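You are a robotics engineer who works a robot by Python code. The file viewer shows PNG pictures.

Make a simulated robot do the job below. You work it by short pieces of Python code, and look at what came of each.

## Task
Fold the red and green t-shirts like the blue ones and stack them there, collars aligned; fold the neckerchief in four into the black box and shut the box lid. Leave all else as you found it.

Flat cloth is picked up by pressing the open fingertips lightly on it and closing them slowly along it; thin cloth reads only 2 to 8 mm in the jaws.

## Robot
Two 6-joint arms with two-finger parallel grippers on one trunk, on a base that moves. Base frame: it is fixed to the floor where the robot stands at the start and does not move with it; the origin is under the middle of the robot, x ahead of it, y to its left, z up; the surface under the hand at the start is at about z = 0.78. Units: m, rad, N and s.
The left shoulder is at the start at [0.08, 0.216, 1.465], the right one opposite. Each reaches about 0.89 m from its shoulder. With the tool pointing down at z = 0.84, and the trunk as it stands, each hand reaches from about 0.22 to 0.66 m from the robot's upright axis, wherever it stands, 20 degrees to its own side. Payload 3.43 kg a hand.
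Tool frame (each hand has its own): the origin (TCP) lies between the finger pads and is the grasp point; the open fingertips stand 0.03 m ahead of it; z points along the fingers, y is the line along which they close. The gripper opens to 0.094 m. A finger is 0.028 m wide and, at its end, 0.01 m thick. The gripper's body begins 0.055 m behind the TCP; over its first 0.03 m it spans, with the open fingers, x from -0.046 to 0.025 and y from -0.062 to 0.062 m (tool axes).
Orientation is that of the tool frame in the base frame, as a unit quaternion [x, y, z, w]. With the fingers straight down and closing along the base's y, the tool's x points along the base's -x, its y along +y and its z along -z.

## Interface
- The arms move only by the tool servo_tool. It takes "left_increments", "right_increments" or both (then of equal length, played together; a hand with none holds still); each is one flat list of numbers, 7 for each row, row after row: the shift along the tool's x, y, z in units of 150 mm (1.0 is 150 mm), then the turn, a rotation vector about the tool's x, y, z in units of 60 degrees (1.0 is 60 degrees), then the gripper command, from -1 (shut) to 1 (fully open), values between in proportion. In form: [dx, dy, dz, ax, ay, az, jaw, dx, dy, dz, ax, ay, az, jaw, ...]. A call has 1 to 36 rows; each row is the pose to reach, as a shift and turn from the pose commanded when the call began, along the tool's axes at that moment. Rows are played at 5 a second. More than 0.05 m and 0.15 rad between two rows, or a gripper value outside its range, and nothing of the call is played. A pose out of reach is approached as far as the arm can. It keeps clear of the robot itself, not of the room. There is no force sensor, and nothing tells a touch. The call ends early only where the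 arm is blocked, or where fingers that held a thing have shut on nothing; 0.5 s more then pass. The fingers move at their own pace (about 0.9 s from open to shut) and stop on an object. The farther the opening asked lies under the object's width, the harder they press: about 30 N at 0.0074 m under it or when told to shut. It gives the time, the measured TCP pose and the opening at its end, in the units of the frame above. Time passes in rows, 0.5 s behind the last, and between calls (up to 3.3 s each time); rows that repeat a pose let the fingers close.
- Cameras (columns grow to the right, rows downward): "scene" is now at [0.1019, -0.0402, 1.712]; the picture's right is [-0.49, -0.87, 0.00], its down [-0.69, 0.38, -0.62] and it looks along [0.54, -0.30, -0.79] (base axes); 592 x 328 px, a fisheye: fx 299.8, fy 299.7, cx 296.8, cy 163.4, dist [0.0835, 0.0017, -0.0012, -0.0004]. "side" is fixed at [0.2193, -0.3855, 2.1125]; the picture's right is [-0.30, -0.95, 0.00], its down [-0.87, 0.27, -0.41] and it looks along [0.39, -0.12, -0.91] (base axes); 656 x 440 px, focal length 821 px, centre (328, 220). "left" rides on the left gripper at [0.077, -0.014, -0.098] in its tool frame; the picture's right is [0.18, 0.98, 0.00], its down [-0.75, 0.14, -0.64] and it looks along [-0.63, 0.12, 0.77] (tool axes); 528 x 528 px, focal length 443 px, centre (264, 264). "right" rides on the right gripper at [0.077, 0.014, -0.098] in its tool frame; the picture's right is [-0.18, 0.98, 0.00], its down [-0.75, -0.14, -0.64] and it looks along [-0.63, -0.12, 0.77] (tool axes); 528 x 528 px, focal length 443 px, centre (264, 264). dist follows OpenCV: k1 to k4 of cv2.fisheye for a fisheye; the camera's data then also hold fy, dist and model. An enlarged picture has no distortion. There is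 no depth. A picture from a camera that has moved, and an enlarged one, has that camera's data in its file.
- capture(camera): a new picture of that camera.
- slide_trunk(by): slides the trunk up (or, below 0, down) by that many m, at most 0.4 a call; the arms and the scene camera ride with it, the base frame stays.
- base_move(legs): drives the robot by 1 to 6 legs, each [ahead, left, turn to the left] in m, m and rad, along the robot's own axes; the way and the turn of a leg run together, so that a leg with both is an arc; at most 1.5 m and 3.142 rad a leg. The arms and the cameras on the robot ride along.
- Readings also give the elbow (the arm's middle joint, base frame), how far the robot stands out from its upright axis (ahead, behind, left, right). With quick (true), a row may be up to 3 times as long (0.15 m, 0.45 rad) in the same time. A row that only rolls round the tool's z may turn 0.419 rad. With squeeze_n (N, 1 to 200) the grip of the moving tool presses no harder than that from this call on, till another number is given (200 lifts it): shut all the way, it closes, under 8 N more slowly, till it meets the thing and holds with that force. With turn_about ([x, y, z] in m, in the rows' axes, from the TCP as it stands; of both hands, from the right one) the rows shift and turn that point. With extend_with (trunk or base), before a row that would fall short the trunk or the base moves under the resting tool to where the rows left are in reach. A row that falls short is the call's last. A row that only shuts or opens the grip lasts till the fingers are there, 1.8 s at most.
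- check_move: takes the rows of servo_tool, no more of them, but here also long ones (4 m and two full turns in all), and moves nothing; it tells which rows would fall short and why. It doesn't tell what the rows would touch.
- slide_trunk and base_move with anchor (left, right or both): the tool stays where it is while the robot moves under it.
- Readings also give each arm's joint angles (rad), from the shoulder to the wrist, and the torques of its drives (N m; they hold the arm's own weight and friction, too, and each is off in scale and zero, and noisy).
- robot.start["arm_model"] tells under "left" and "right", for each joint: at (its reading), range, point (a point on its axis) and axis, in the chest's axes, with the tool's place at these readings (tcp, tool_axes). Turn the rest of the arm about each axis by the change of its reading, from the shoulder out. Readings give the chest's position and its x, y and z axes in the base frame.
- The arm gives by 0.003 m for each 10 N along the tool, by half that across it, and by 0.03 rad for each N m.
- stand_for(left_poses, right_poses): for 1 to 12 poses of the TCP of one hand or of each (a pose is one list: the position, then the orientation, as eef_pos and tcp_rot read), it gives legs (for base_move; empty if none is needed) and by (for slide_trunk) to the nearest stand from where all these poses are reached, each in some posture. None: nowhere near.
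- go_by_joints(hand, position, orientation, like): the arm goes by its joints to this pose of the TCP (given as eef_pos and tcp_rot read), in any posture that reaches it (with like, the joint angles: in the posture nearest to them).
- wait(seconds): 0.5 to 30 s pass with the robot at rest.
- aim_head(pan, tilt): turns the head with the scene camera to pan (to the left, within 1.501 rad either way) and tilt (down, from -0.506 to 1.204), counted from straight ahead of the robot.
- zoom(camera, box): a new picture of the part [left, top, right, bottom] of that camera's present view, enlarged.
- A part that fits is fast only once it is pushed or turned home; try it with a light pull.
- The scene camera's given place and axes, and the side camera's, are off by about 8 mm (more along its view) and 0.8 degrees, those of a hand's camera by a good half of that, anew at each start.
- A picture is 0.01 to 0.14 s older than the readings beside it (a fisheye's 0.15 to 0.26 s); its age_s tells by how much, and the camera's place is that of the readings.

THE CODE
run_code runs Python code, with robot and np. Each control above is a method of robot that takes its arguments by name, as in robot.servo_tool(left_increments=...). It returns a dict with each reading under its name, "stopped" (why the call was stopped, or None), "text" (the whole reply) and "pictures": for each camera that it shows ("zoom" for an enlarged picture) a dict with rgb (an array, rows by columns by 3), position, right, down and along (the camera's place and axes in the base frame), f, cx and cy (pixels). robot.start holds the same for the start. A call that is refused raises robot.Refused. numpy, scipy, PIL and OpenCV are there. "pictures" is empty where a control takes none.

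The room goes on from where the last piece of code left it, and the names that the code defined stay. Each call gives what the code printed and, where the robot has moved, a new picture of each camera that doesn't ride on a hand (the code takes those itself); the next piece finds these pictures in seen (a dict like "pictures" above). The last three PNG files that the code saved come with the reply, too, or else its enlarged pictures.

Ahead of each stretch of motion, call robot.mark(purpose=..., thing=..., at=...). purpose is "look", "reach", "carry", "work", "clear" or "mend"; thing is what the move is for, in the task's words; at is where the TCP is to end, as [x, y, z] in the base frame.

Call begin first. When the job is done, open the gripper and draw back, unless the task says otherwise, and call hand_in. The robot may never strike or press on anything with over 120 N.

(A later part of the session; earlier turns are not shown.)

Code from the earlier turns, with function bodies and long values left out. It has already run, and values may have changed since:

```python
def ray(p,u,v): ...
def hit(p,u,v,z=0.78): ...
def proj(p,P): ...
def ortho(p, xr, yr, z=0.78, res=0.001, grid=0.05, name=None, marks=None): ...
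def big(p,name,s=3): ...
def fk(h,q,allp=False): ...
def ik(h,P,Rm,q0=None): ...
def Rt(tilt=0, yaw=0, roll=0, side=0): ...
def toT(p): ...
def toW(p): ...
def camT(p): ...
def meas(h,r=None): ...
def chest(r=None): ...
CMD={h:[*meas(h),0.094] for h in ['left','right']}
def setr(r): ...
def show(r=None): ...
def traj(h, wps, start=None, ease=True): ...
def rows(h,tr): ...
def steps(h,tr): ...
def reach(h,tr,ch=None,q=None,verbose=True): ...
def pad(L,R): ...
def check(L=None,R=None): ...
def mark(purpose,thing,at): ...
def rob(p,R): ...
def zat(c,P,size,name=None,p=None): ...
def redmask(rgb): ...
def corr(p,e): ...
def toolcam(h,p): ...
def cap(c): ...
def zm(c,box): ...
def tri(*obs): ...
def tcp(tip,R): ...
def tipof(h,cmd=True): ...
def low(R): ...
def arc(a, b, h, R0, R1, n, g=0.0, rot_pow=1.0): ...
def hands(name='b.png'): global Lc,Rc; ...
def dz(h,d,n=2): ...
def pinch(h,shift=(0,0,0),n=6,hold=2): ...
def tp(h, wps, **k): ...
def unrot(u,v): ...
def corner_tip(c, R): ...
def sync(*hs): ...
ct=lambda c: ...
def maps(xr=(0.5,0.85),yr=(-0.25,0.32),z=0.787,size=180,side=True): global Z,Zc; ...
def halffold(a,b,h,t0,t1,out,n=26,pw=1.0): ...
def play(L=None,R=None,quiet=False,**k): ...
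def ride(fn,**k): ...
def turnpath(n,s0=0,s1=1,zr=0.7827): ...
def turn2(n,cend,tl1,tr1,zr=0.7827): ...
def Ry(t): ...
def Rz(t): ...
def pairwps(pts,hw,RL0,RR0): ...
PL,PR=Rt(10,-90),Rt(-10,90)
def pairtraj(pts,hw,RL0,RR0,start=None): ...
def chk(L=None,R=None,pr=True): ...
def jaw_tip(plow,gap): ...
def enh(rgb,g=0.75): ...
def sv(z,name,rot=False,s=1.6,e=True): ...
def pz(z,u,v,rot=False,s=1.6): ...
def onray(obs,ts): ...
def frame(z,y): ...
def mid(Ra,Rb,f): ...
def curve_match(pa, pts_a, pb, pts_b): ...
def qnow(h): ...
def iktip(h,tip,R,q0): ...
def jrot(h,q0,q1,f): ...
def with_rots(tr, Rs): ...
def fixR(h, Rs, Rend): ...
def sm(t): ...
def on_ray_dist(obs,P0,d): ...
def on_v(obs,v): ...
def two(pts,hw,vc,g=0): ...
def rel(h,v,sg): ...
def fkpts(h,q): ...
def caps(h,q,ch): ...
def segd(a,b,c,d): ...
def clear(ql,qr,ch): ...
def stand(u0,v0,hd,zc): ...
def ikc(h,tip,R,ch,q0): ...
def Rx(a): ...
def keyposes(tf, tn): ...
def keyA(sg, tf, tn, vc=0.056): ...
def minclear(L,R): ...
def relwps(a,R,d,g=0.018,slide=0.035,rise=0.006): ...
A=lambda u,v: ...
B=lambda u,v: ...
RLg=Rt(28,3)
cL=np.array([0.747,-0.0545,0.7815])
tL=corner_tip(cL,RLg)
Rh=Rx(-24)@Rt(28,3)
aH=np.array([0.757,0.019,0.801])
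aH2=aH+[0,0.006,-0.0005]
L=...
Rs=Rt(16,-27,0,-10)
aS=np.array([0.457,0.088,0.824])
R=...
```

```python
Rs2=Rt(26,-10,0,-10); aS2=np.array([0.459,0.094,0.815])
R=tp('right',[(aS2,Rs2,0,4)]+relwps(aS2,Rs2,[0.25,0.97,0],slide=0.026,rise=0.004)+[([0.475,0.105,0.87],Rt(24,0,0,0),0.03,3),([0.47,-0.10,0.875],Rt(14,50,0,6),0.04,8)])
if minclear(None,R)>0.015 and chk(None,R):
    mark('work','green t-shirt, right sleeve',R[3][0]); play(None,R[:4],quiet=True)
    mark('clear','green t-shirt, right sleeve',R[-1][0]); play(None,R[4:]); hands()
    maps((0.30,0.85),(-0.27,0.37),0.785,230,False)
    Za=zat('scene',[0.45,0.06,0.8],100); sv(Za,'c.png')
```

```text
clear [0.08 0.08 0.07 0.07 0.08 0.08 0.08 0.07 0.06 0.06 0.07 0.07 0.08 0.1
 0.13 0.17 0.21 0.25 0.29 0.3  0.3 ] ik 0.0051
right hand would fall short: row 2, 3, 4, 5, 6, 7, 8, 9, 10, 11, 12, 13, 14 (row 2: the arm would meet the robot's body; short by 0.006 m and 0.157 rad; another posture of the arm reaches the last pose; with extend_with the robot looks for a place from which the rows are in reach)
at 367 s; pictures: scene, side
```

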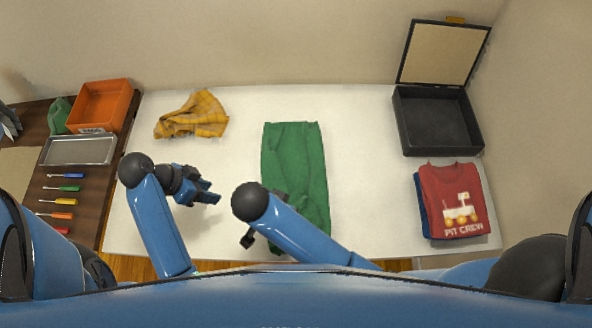

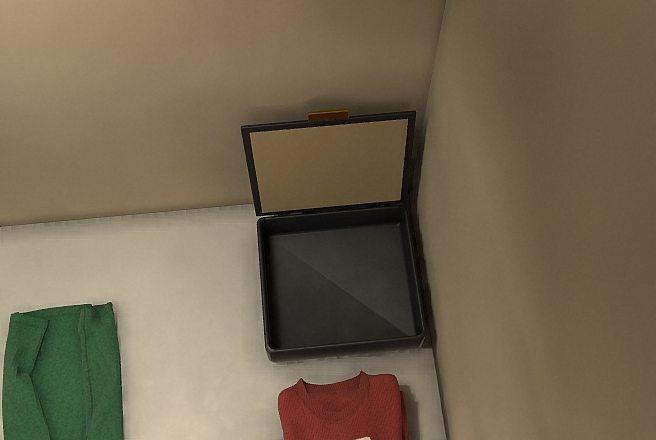

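```python
mark('work','green t-shirt, right sleeve',CMD['right'][0])
r=ride(robot.base_move,legs=[[-0.035,0.016,0]],anchor='both'); show()
CMD['right'][1]=meas('right')[1]
Rs2=Rt(20,-10,0,-10)
R=tp('right',[(aS2,Rs2,0,4)]+relwps(aS2,Rs2,[0.25,0.97,0],slide=0.026,rise=0.004)+[([0.475,0.105,0.87],Rt(20,0,0,0),0.03,3),([0.47,-0.10,0.875],Rt(14,50,0,6),0.04,8)])
if minclear(None,R)>0.015 and chk(None,R):
    mark('work','green t-shirt, right sleeve',R[3][0]); play(None,R[:4],quiet=True)
    mark('clear','green t-shirt, right sleeve',R[-1][0]); play(None,R[4:]); hands()
    maps((0.30,0.85),(-0.27,0.37),0.785,230,False)
    Za=zat('scene',[0.45,0.06,0.8],100); sv(Za,'c.png')
```

```text
left at [0.4946 0.2923 0.9012] off cmd [0. 0. 0.] rot err [-0.3  0.1 -0.1] gap 0.0395 tq [2.63, 5.82, -0.22, 6.62, 0.64, -0.05, 0.2]
right at [0.4515 0.0951 0.8512] off cmd [0. 0. 0.] rot err [ 0.8 -0.8  0.6] gap 0.0027 tq [-0.69, 9.51, -0.16, 7.55, -0.31, -0.1, 0.05]
stopped None | chest [0.095 0.072 1.333] clock 369.0
clear [0.08 0.08 0.08 0.08 0.09 0.09 0.09 0.09 0.07 0.07 0.07 0.07 0.08 0.1
 0.13 0.17 0.21 0.26 0.29 0.31 0.31] ik 0.0066
right hand would fall short: row 21 (row 21: joint 5 at its end (1 is at the shoulder); short by 0.005 m and 0.017 rad; the last pose is in reach with the trunk moved by 0.05 m; with extend_with the robot looks for a place from which the rows are in reach)
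at 369 s; pictures: scene, side
```

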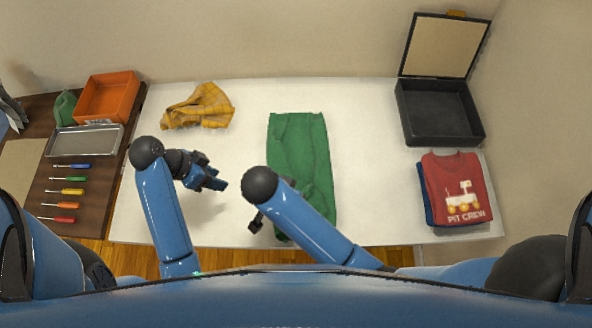

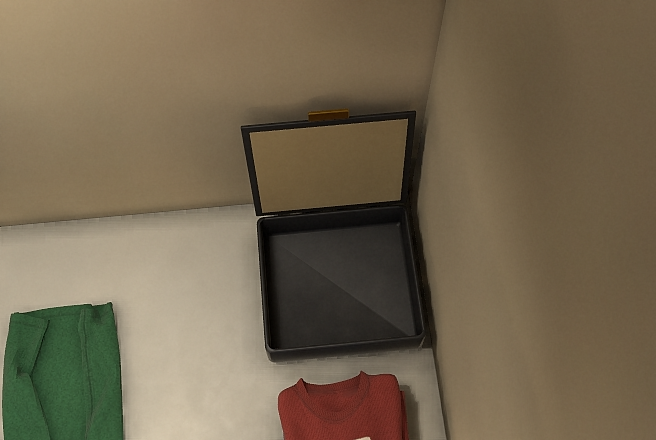

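```python
R=tp('right',[(aS2,Rs2,0,4)]+relwps(aS2,Rs2,[0.25,0.97,0],slide=0.026,rise=0.004)+[([0.475,0.105,0.868],Rt(20,0,0,0),0.03,3),([0.45,-0.09,0.86],Rt(16,55,0,-8),0.04,8)])
if minclear(None,R)>0.015 and chk(None,R):
    mark('work','green t-shirt, right sleeve',R[3][0]); play(None,R[:4],quiet=True)
    mark('clear','green t-shirt, right sleeve',R[-1][0]); play(None,R[4:]); hands()
    maps((0.30,0.85),(-0.27,0.37),0.785,230,False)
    Za=zat('scene',[0.45,0.06,0.8],100); sv(Za,'c.png')
```

```text
clear [0.08 0.08 0.08 0.08 0.09 0.09 0.09 0.09 0.07 0.07 0.07 0.07 0.08 0.1
 0.12 0.16 0.2  0.24 0.28 0.3  0.31] ik 0.0
every row is in reach
left at [0.4947 0.292  0.9011] off cmd [ 0.2 -0.4 -0.1] rot err [-0.2  0.2 -0.1] gap 0.0395 tq [2.74, 6.71, -0.17, 7.07, 0.54, -0.06, 0.27]
right at [ 0.4417 -0.0948  0.8889] off cmd [-0.2 -0.4  0.3] rot err [ 0.1  0.1 -0.1] gap 0.0398 tq [-1.05, 2.22, -0.11, 7.37, 0.1, 0.39, 0.05]
stopped None | chest [0.095 0.072 1.333] clock 374.8
at 375 s; pictures: scene, side, b.png, a.png, c.png
```

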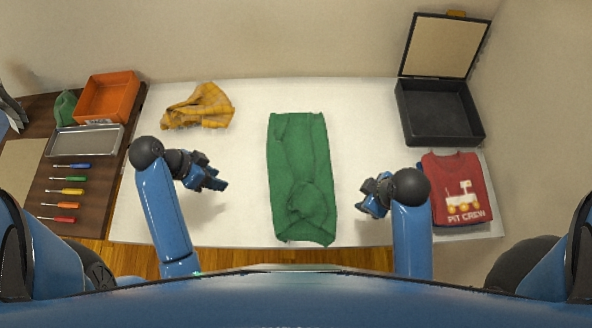

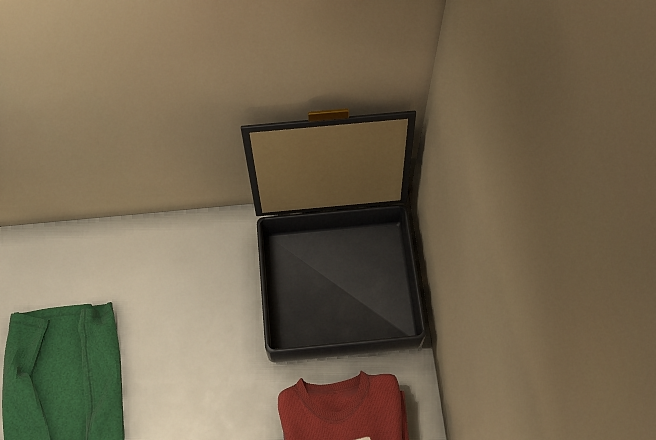

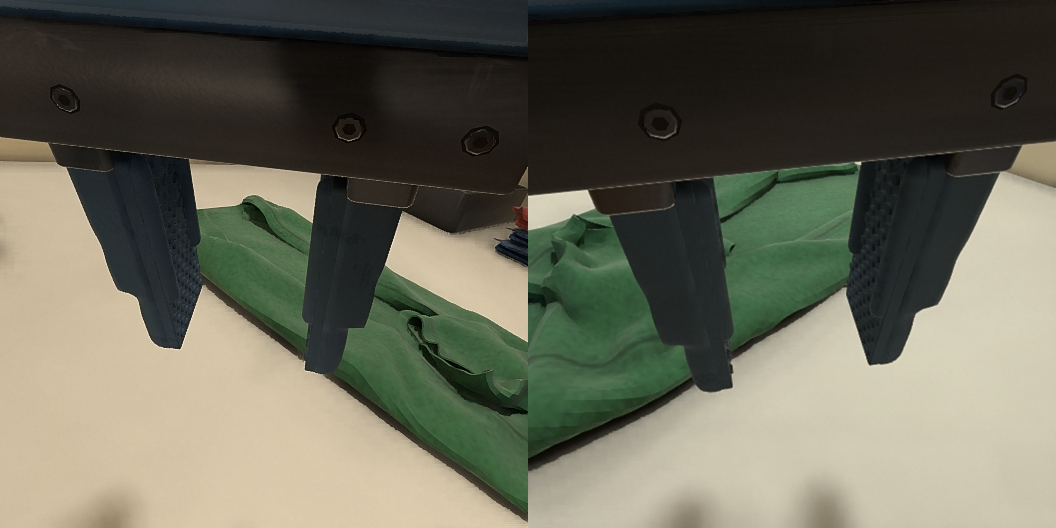

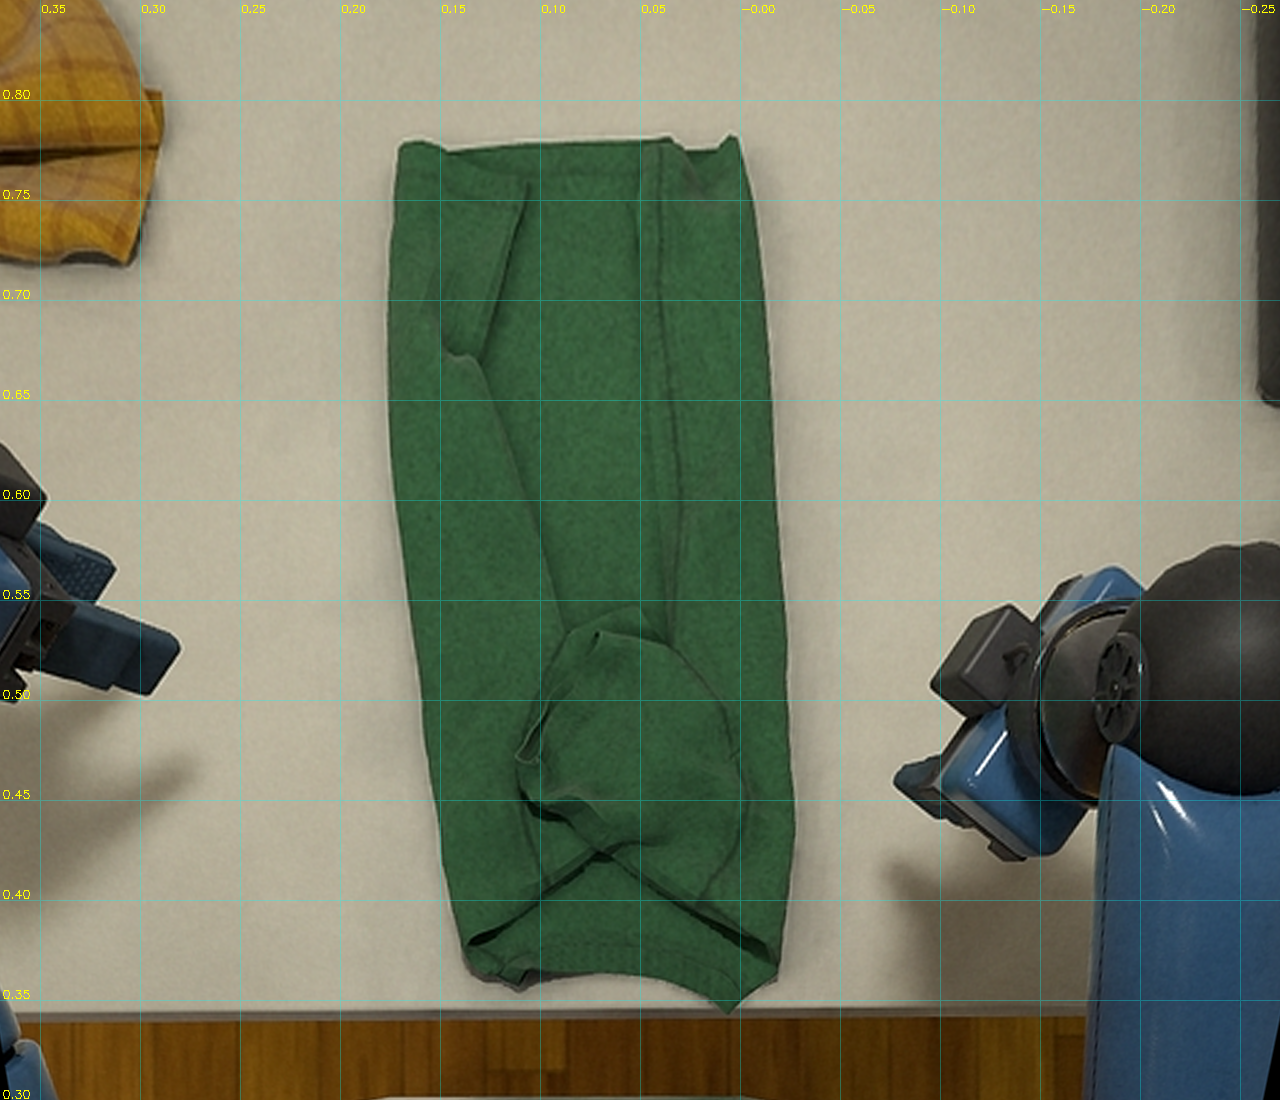

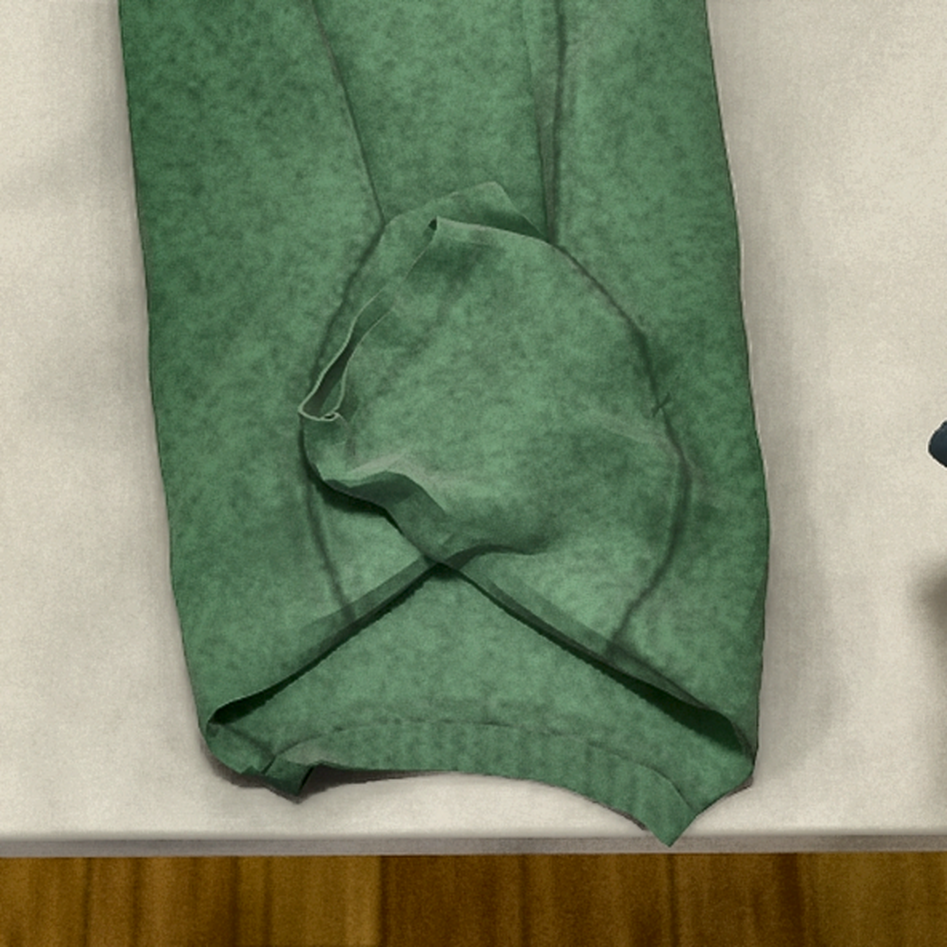

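```python
RLg=Rt(18,-81); RRg=Rt(18,81)
tL=np.array([0.392,0.118,0.7905]); tR=np.array([0.386,0.0,0.7905])
L=tp('left',[([0.42,0.17,0.865],Rt(16,-70,0,-3),0.042,5),(tL+[0,0,0.033],RLg,0.042,5)])
R=tp('right',[([0.41,-0.04,0.855],Rt(17,72,0,-2),0.042,5),(tR+[0,0,0.033],RRg,0.042,5)])
if minclear(L,R)>0.0 and chk(L,R):
    mark('reach','green t-shirt, shoulders',tcp(tL,RLg)); play(L,R); hands()
    zl=zm('left',[130,20,410,300]); sv(zl,'a.png',True); zr=zm('right',[118,20,398,300]); sv(zr,'c.png',True)
```

```text
clear [0.3  0.27 0.23 0.19 0.17 0.15 0.13 0.11 0.09 0.08] ik 0.0
every row is in reach
left at [0.3908 0.1264 0.8532] off cmd [ 0.3 -0.7  1.2] rot err [-0.1  0.2 -0. ] gap 0.0425 tq [3.02, 1.75, -0.14, 7.61, 0.53, -0.03, 0.23]
right at [ 0.3843 -0.0092  0.8523] off cmd [-0.2 -0.   0.3] rot err [ 0.1 -0.2 -0.2] gap 0.0428 tq [-0.01, 1.56, -0.1, 7.29, 0.45, 0.28, -0.04]
stopped None | chest [0.095 0.072 1.333] clock 377.3
at 377 s; pictures: scene, side, b.png, a.png, c.png
```

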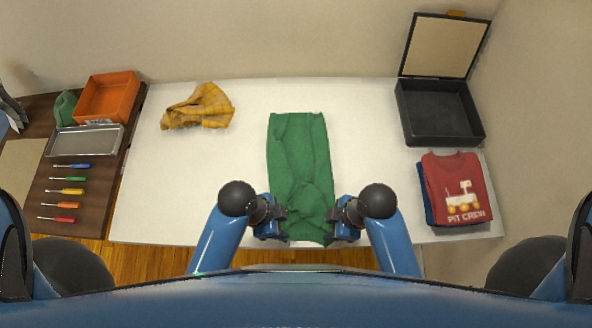

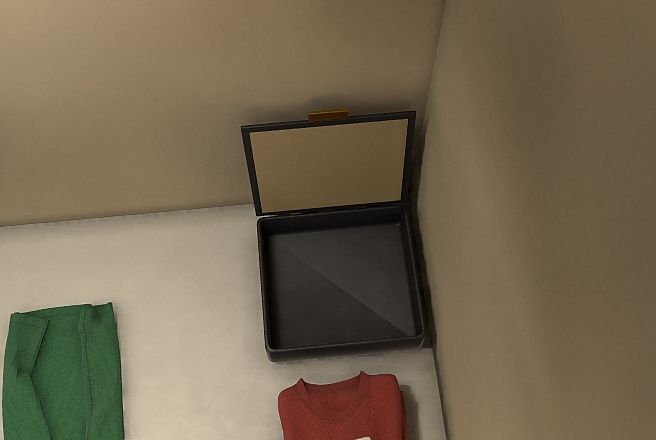

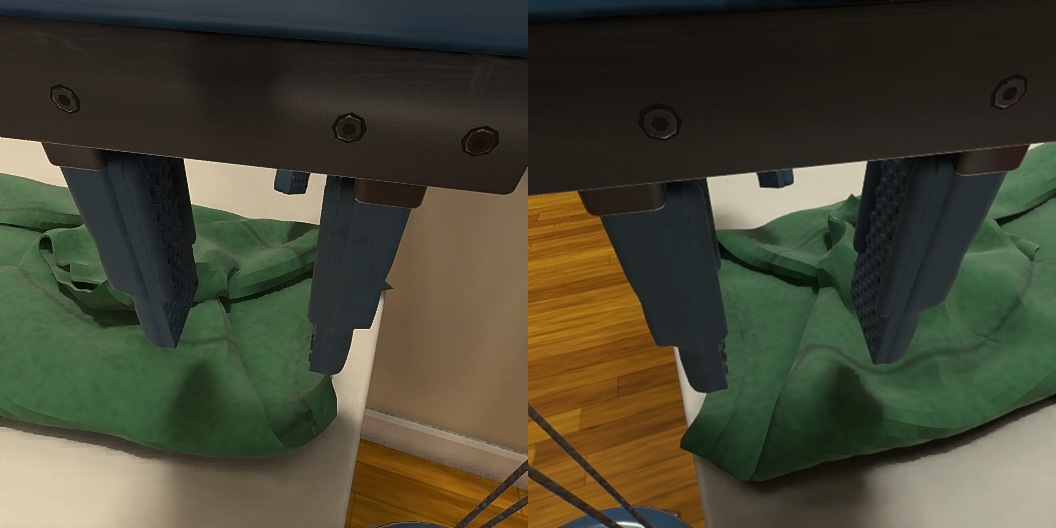

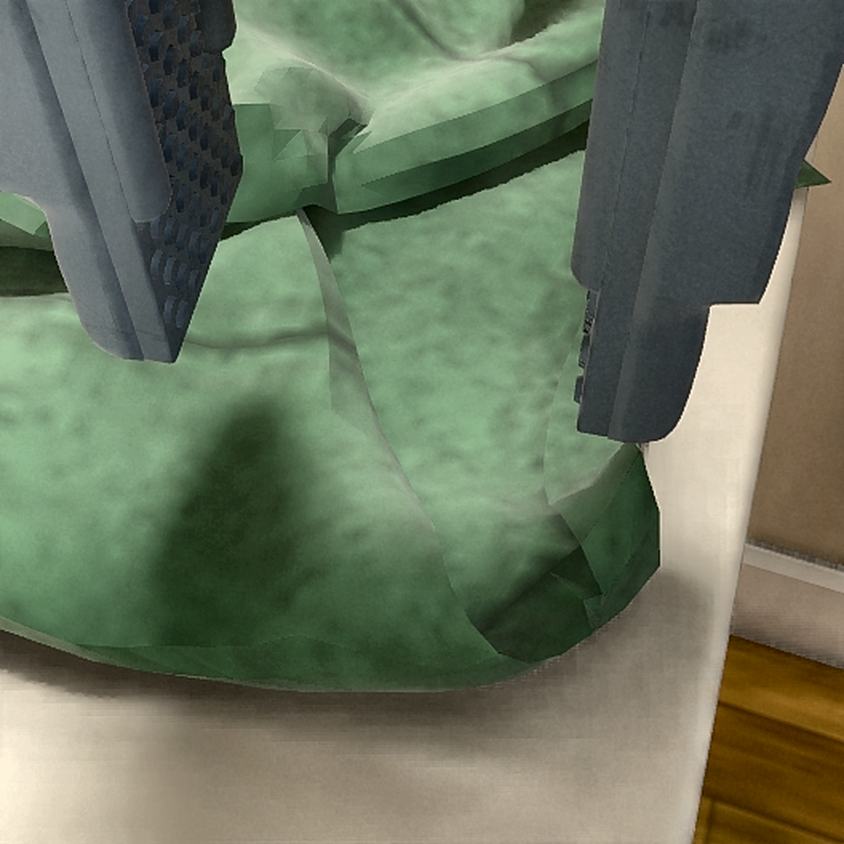

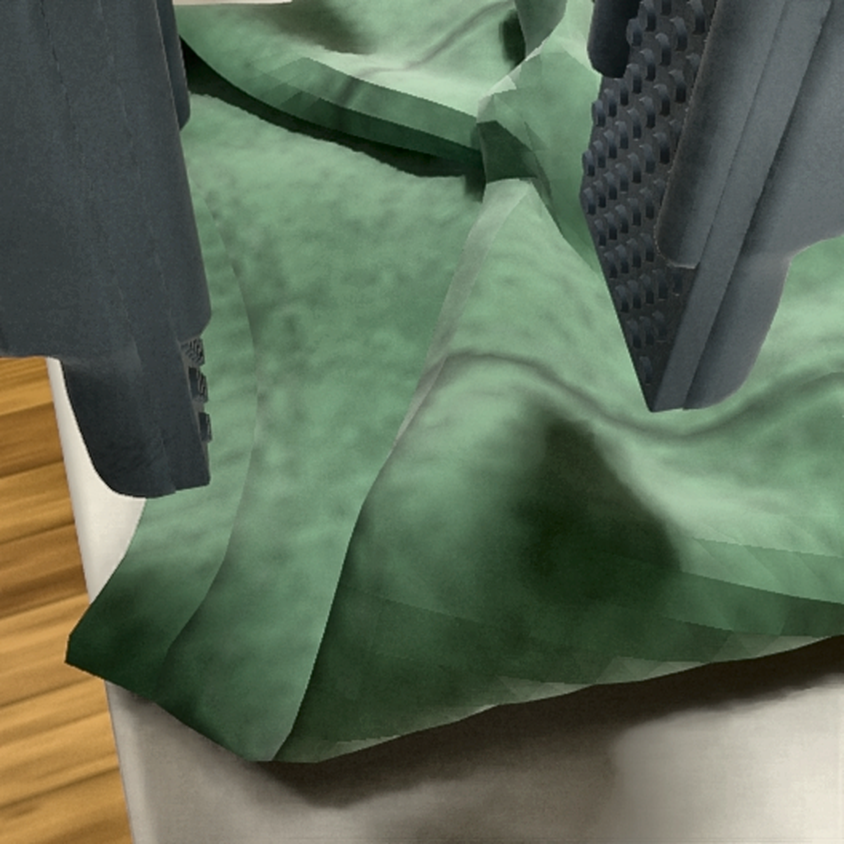

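```python
A=lambda u,v: pz(Za,u,v)
print('left');curve_match(A,[(350,625),(300,665),(250,693),(215,714)],lambda u,v: pz(zl,u,v,True),[(302,210),(345,330),(385,440),(435,535),(470,620),(510,657)])
print('right');curve_match(A,[(600,652),(660,685),(710,708),(742,735)],lambda u,v: pz(zr,u,v,True),[(485,195),(440,345),(400,430),(365,505),(330,620),(275,755)])
print('collar pts',tri(A(670,846),pz(zr,67,662,True)),tri(A(298,798),pz(zl,660,560,True)))
```

```text
left
(350, 625) (array([0.4042, 0.0965, 0.7932]), [0.1, 0.1])
(300, 665) (array([0.3929, 0.1107, 0.7917]), [0.1, 0.1])
(250, 693) (array([0.3834, 0.1245, 0.7975]), [0.0, 0.0])
(215, 714) (array([0.3769, 0.134 , 0.8   ]), [0.0, 0.0])
right
(600, 652) (array([0.3958, 0.0248, 0.7945]), [0.0, 0.0])
(660, 685) (array([0.3851, 0.0085, 0.7993]), [0.0, 0.0])
(710, 708) (array([ 0.3773, -0.0047,  0.8048]), [0.1, 0.1])
(742, 735) (array([ 0.3706, -0.0137,  0.8009]), [0.0, 0.0])
collar pts (array([0.3431, 0.0059, 0.7825]), [0.8, 0.8]) (array([0.3564, 0.1107, 0.7876]), [0.3, 0.3])
at 377 s; pictures: none, as the robot has not moved
```

```python
tL=np.array([0.395,0.116,0.7917]); tR=np.array([0.390,0.005,0.7925]); g=0.04
L=tp('left',[(tL,RLg,g,4),(None,None,g,1),(tL+[0.005,0,0],RLg,0,6),(None,None,0,2),(tL+[0.008,0.002,0.028],Ry(5)@RLg,0,3)])
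R=tp('right',[(tR,RRg,g,4),(None,None,g,1),(tR+[0.005,0,0],RRg,0,6),(None,None,0,2),(tR+[0.008,-0.002,0.028],Ry(5)@RRg,0,3)])
if minclear(L,R)>0.0 and chk(L,R):
    mark('reach','green t-shirt, shoulders',tcp(tL,RLg)); play(L,R); hands()
    Zb=zat('scene',[0.43,0.06,0.8],110); sv(Zb,'a.png')
```

```text
clear [0.08 0.08 0.08 0.08 0.08 0.08 0.08 0.08 0.08 0.08 0.08 0.08 0.08 0.08
 0.08 0.08] ik 0.0
every row is in reach
left at [0.3991 0.1266 0.8495] off cmd [ 0.1 -0.5  1.5] rot err [-0.   0.2  0.1] gap 0.002 tq [2.41, 1.66, 0.21, 7.54, 0.29, 0.24, 0.2]
right at [ 0.3944 -0.0065  0.8489] off cmd [ 0.3 -0.3  0.1] rot err [ 0.2 -0.2 -0.2] gap 0.0025 tq [-0.49, 1.82, -0.13, 7.53, 0.33, 0.36, -0.05]
stopped None | chest [0.095 0.072 1.333] clock 382.2
at 382 s; pictures: scene, side, b.png, a.png
```

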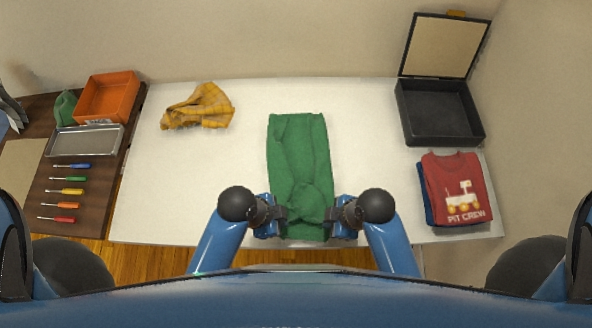

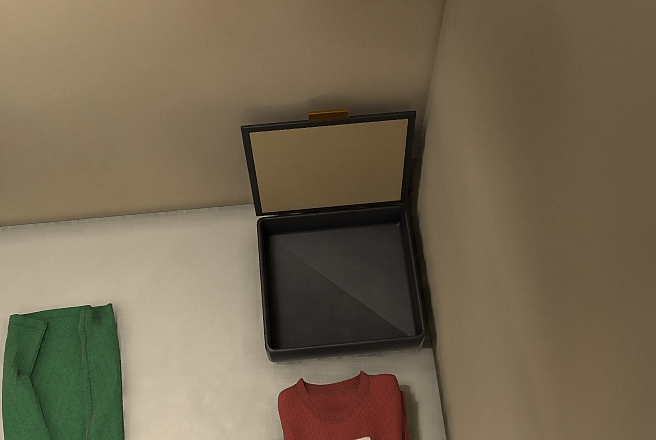

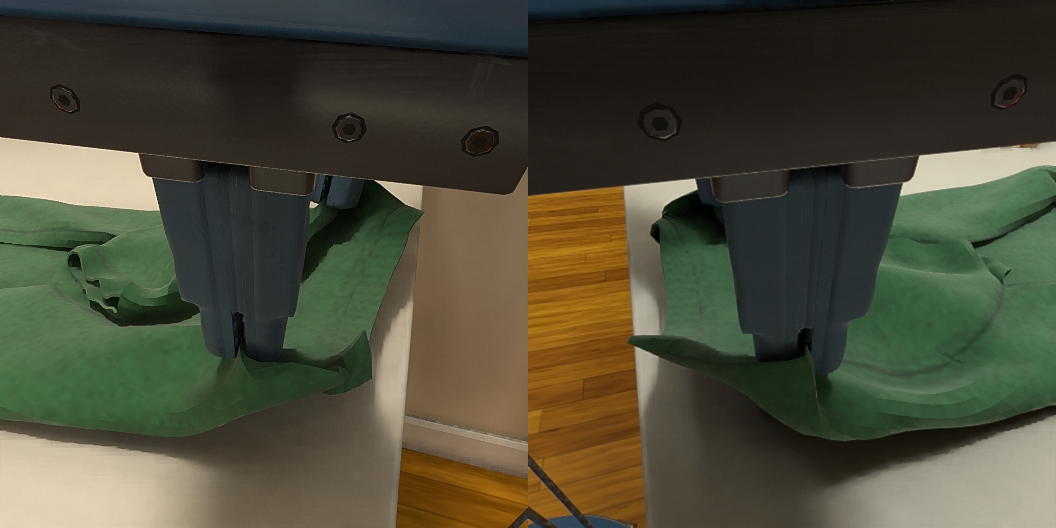

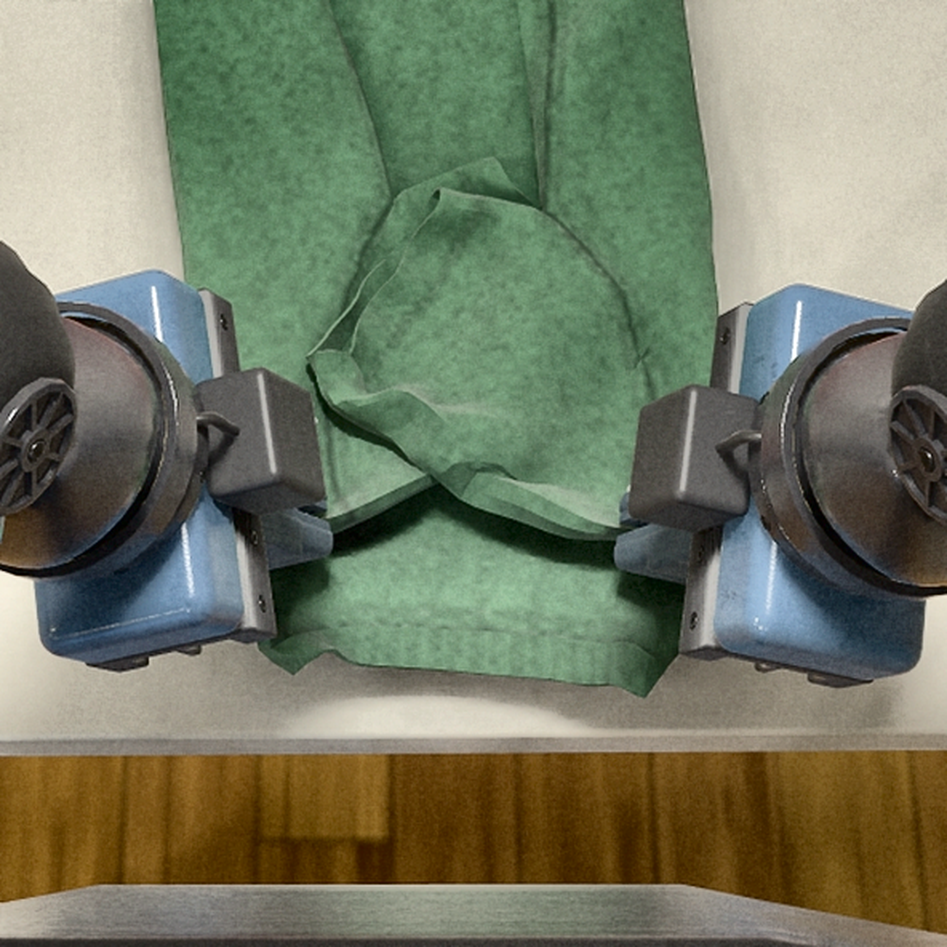

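```python
def pairpts(pts,g=0):
    WL=[];WR=[]
    for (u,v,z,t,yaw,hw,n) in pts:
        c=np.array([u,v,z]); e=Rz(yaw)@np.array([0,hw,0])
        WL.append((c+e,Rz(yaw)@Ry(t)@Rt(18,-81),g,n)); WR.append((c-e,Rz(yaw)@Ry(t)@Rt(18,81),g,n))
    return WL,WR
pts=[(0.44,0.063,0.878,17,-1,0.060,4),(0.51,0.068,0.917,24,1,0.062,4),(0.58,0.073,0.925,24,2,0.063,4),(0.655,0.078,0.902,14,3,0.064,4),(0.707,0.081,0.862,1,4,0.064,4),(0.73,0.083,0.824,-9,4,0.064,4)]
WL,WR=pairpts(pts); L=tp('left',WL); R=tp('right',WR)
if minclear(L,R)>0.0 and chk(L,R):
    mark('work','green t-shirt, half fold',L[-1][0]); play(L,R); hands()
    maps((0.45,0.85),(-0.12,0.28),0.795,160,True)
```

```text
clear [0.08 0.08 0.08 0.09 0.09 0.09 0.09 0.09 0.09 0.09 0.09 0.09 0.09 0.09
 0.09 0.09 0.09 0.09 0.09 0.09 0.09 0.09 0.09 0.09] ik 0.0
every row is in reach
left at [0.7281 0.156  0.852 ] off cmd [ 0.2 -0.2 -0.4] rot err [-0.1 -0.  -0. ] gap 0.002 tq [2.45, 20.09, 0.06, 6.82, 0.41, -0.29, 0.31]
right at [0.7386 0.0094 0.8524] off cmd [ 0.5 -0.9 -0. ] rot err [-0.2 -0.1  0.1] gap 0.0025 tq [-0.81, 19.65, -0.13, 7.62, 0.33, -0.22, 0.07]
stopped None | chest [0.096 0.072 1.333] clock 387.7
at 388 s; pictures: scene, side, b.png, a.png, c.png
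```

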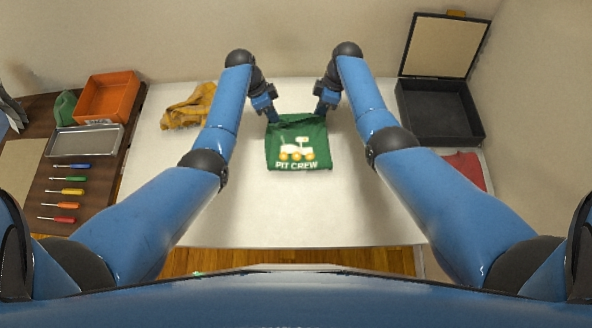

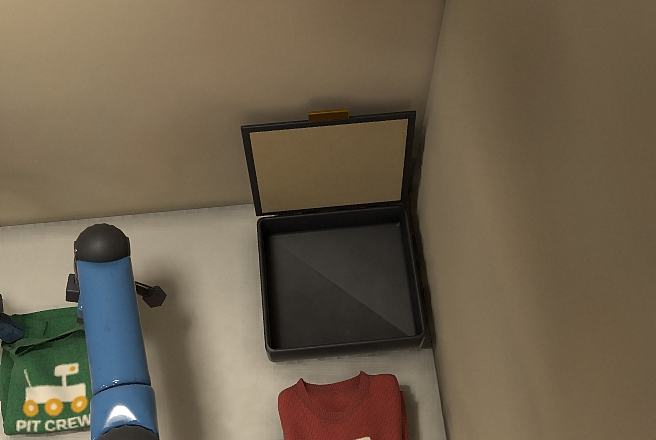

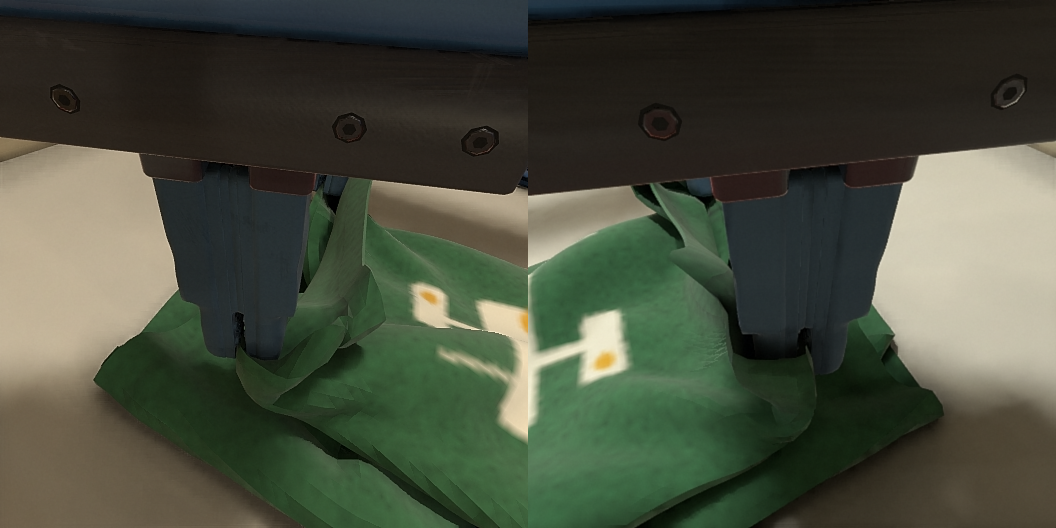

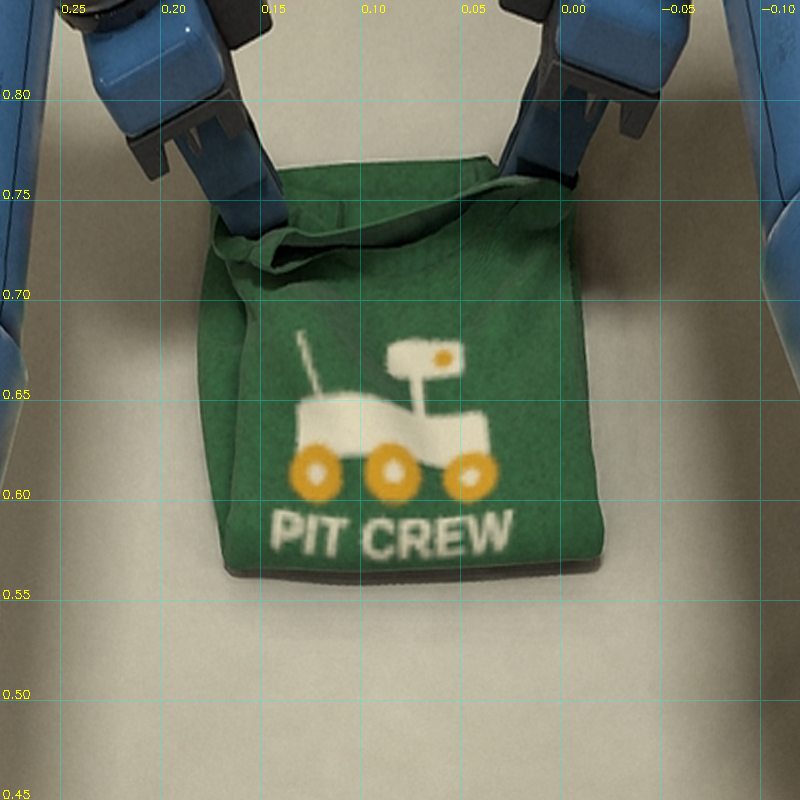

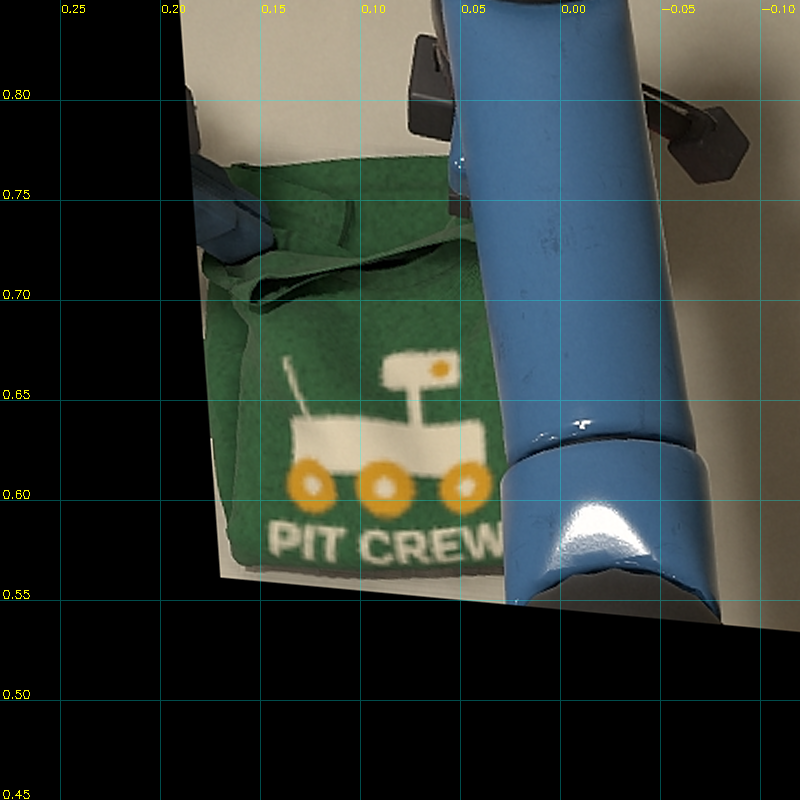

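```python
def relhalf(h,d,sg):
    t=tipof(h)+np.array(d); Rr=Rz(4)@Ry(-16)@Rt(18,-81*sg)
    return tp(h,[(t,Rr,0,3),(t+[0.008,0,-0.001],Rr,0.018,2),(t+[0.012,0,0],Rr,0.02,1),(t+[0.036,0.002*sg,0.012],Rz(4)@Ry(-8)@Rt(18,-81*sg),0.02,4),(t+[0.04,0.03*sg,0.055],Ry(6)@Rt(18,-81*sg),0.03,4),([0.62,0.075+0.17*sg,0.89],Ry(18)@Rt(12,-85*sg),0.04,7)])
L=relhalf('left',[0.008,0.004,-0.004],1); R=relhalf('right',[0.0,0.0,-0.004],-1)
if minclear(L,R)>0.0 and chk(L,R):
    mark('clear','green t-shirt, half fold',L[-1][0]); play(L,R); hands()
    maps((0.45,0.85),(-0.12,0.28),0.80,160,True)
```

```text
clear [0.1  0.1  0.1  0.1  0.1  0.1  0.1  0.1  0.1  0.1  0.11 0.12 0.14 0.16
 0.18 0.2  0.23 0.25 0.27 0.28 0.29] ik 0.0124
left hand would fall short: row 7 (row 7: the arm is stretched; short by 0.006 m and 0.0 rad; another posture of the arm reaches the last pose; with extend_with the robot looks for a place from which the rows are in reach)
right hand would fall short: row 4, 5, 6, 7, 8, 9 (row 4: the arm is stretched; short by 0.005 m and 0.017 rad; another posture of the arm reaches the last pose; with extend_with the robot looks for a place from which the rows are in reach)
at 388 s; pictures: scene, side
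```

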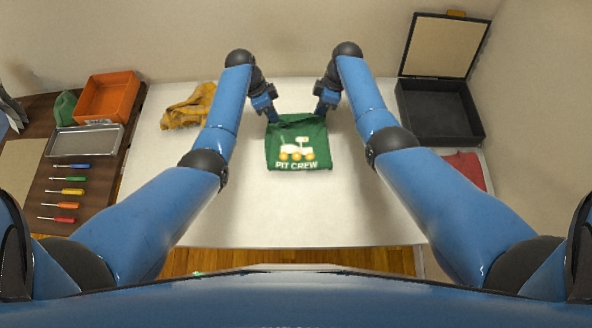

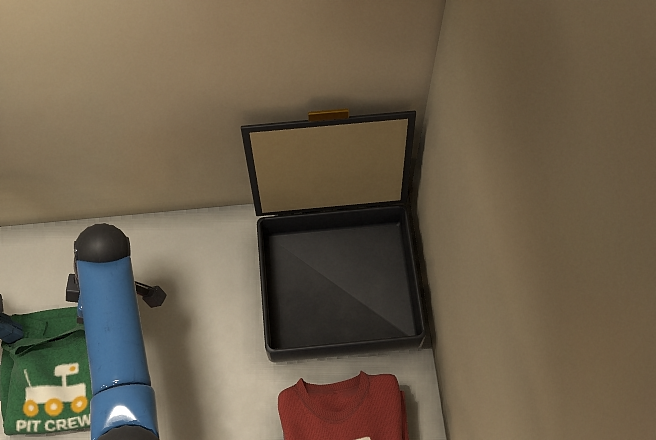

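```python
def relhalf(h,d,sg):
    t=tipof(h)+np.array(d); Rr=Rz(4)@Ry(-11)@Rt(18,-81*sg); P=PL if sg>0 else PR
    return tp(h,[(t,Rr,0,2),(t+[0.008,0,-0.001],Rr,0.018,2),(t+[0.012,0,0],Rz(4)@Ry(-10)@Rt(18,-81*sg),0.02,1),(t+[0.036,0.002*sg,0.012],Rz(4)@Ry(-3)@Rt(18,-81*sg),0.02,4),(t+[0.036,0.02*sg,0.058],Ry(10)@Rt(18,-81*sg),0.03,4),([0.63,0.075+0.095*sg,0.895],Ry(24)@P,0.04,6),([0.53,0.074+0.08*sg,0.865],Ry(30)@P,0.044,5)])
L=relhalf('left',[0.008,0.004,-0.004],1); R=relhalf('right',[0.0,0.0,-0.004],-1)
if minclear(L,R)>0.0 and chk(L,R):
    mark('clear','green t-shirt, half fold',L[12][0]); play(L,R); hands()
    maps((0.45,0.85),(-0.12,0.28),0.80,160,True)
```

```text
clear [0.1  0.1  0.1  0.1  0.1  0.1  0.1  0.1  0.1  0.11 0.12 0.13 0.14 0.14
 0.13 0.12 0.1  0.09 0.08 0.08 0.07 0.06 0.06 0.05] ik 0.0
every row is in reach
left at [0.5156 0.1588 0.8909] off cmd [ 0.4 -0.4  0.3] rot err [0.  0.1 0.2] gap 0.043 tq [3.24, 5.21, -0.21, 7.69, 0.17, 0.35, 0.17]
right at [ 0.5156 -0.0015  0.8904] off cmd [ 0.4 -0.7 -0.2] rot err [-0.1 -0.1 -0.1] gap 0.0447 tq [-0.19, 6.9, -0.09, 7.49, -0.32, 0.32, -0.05]
stopped None | chest [0.096 0.072 1.333] clock 393.1
at 393 s; pictures: scene, side, b.png, a.png, c.png
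```

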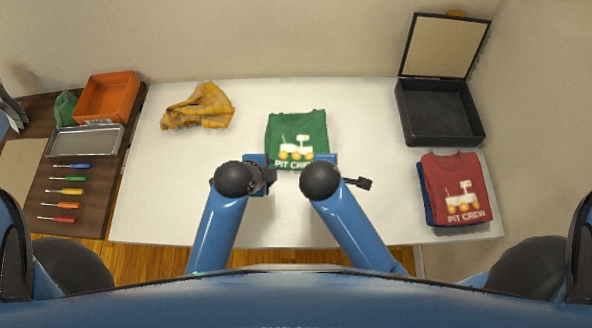

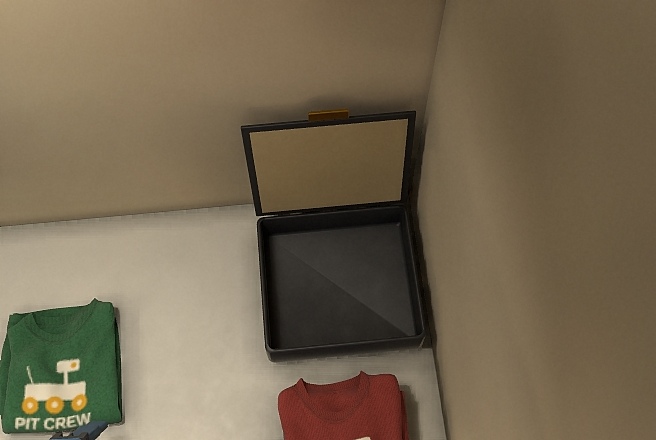

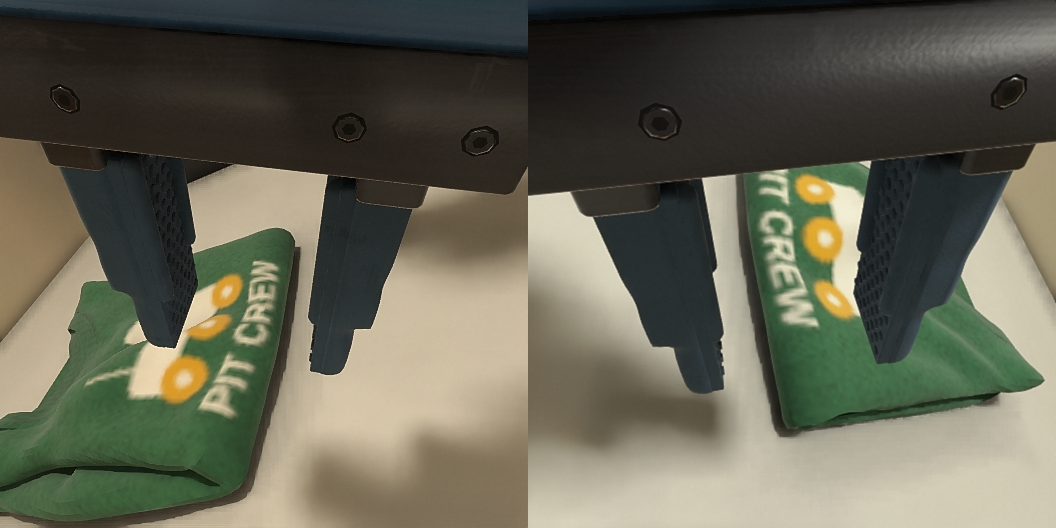

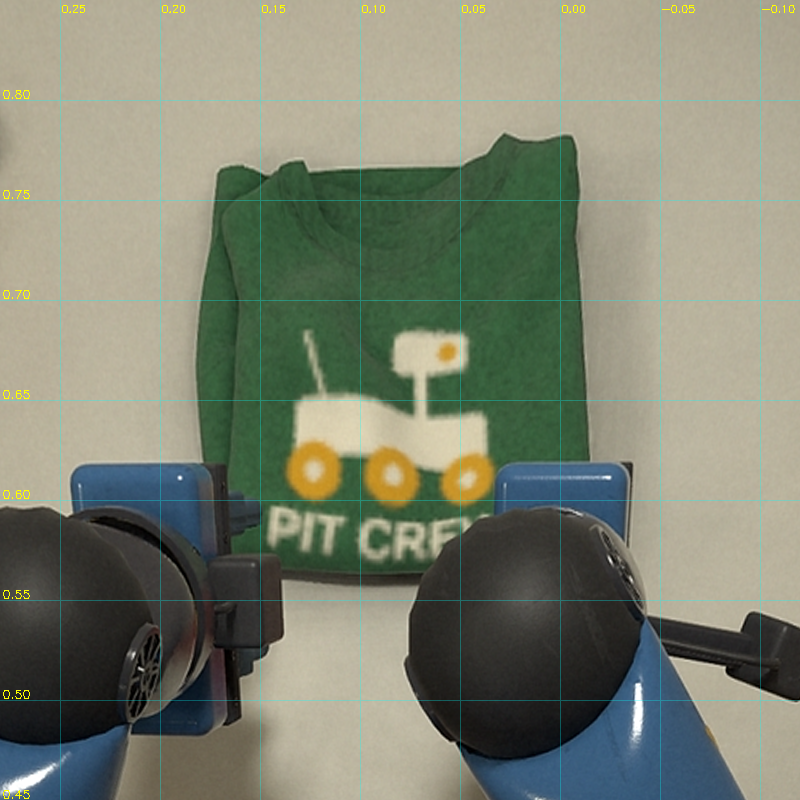

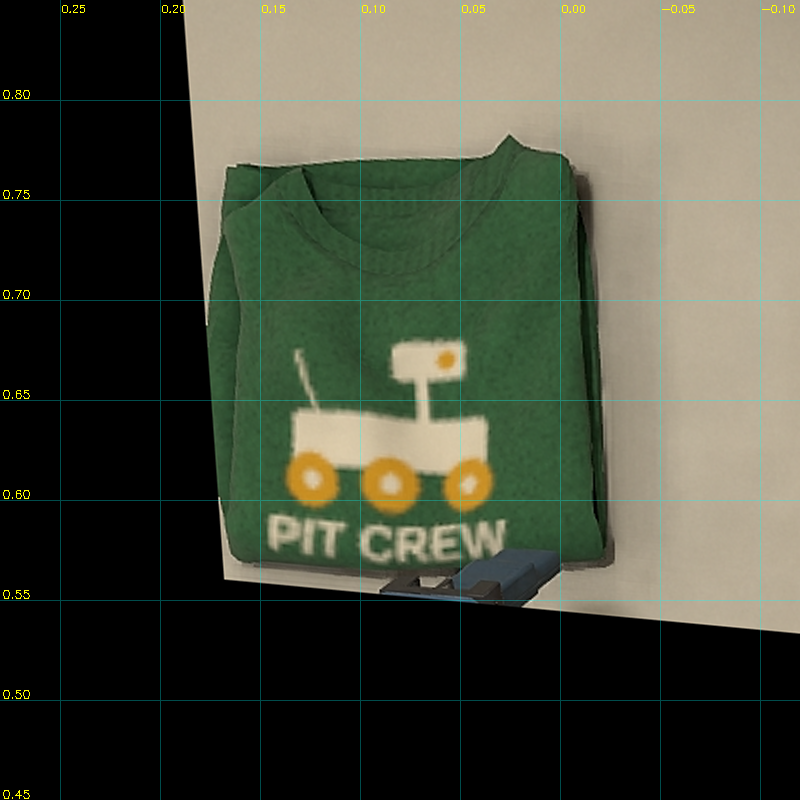

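```python
print('L',[hit(*pz(Lc,a,b,True,1),0.795).round(4) for a,b in [(247,470),(262,420),(277,350),(293,260)]])
print('R',[hit(*pz(Rc,a-528,b,True,1),0.795).round(4) for a,b in [(783,415),(765,350),(750,280),(740,200)]])
Zs=zat('scene',[0.49,-0.37,0.83],110); ortho(Zs,(0.33,0.68),(-0.55,-0.2),z=0.835,res=0.0005,name='a.png')
Zt=zm('side',[240,300,440,440]); ortho(Zt,(0.45,0.68),(-0.55,-0.2),z=0.835,res=0.0005,name='c.png')
```

```text
L [array([0.5681, 0.1663, 0.795 ]), array([0.5657, 0.142 , 0.795 ]), array([0.5653, 0.0988, 0.795 ]), array([0.5675, 0.0178, 0.795 ])]
R [array([ 0.5668, -0.0148,  0.795 ]), array([0.5625, 0.0169, 0.795 ]), array([0.56  , 0.0562, 0.795 ]), array([0.5614, 0.1112, 0.795 ])]
at 393 s; pictures: a.png, c.png
```

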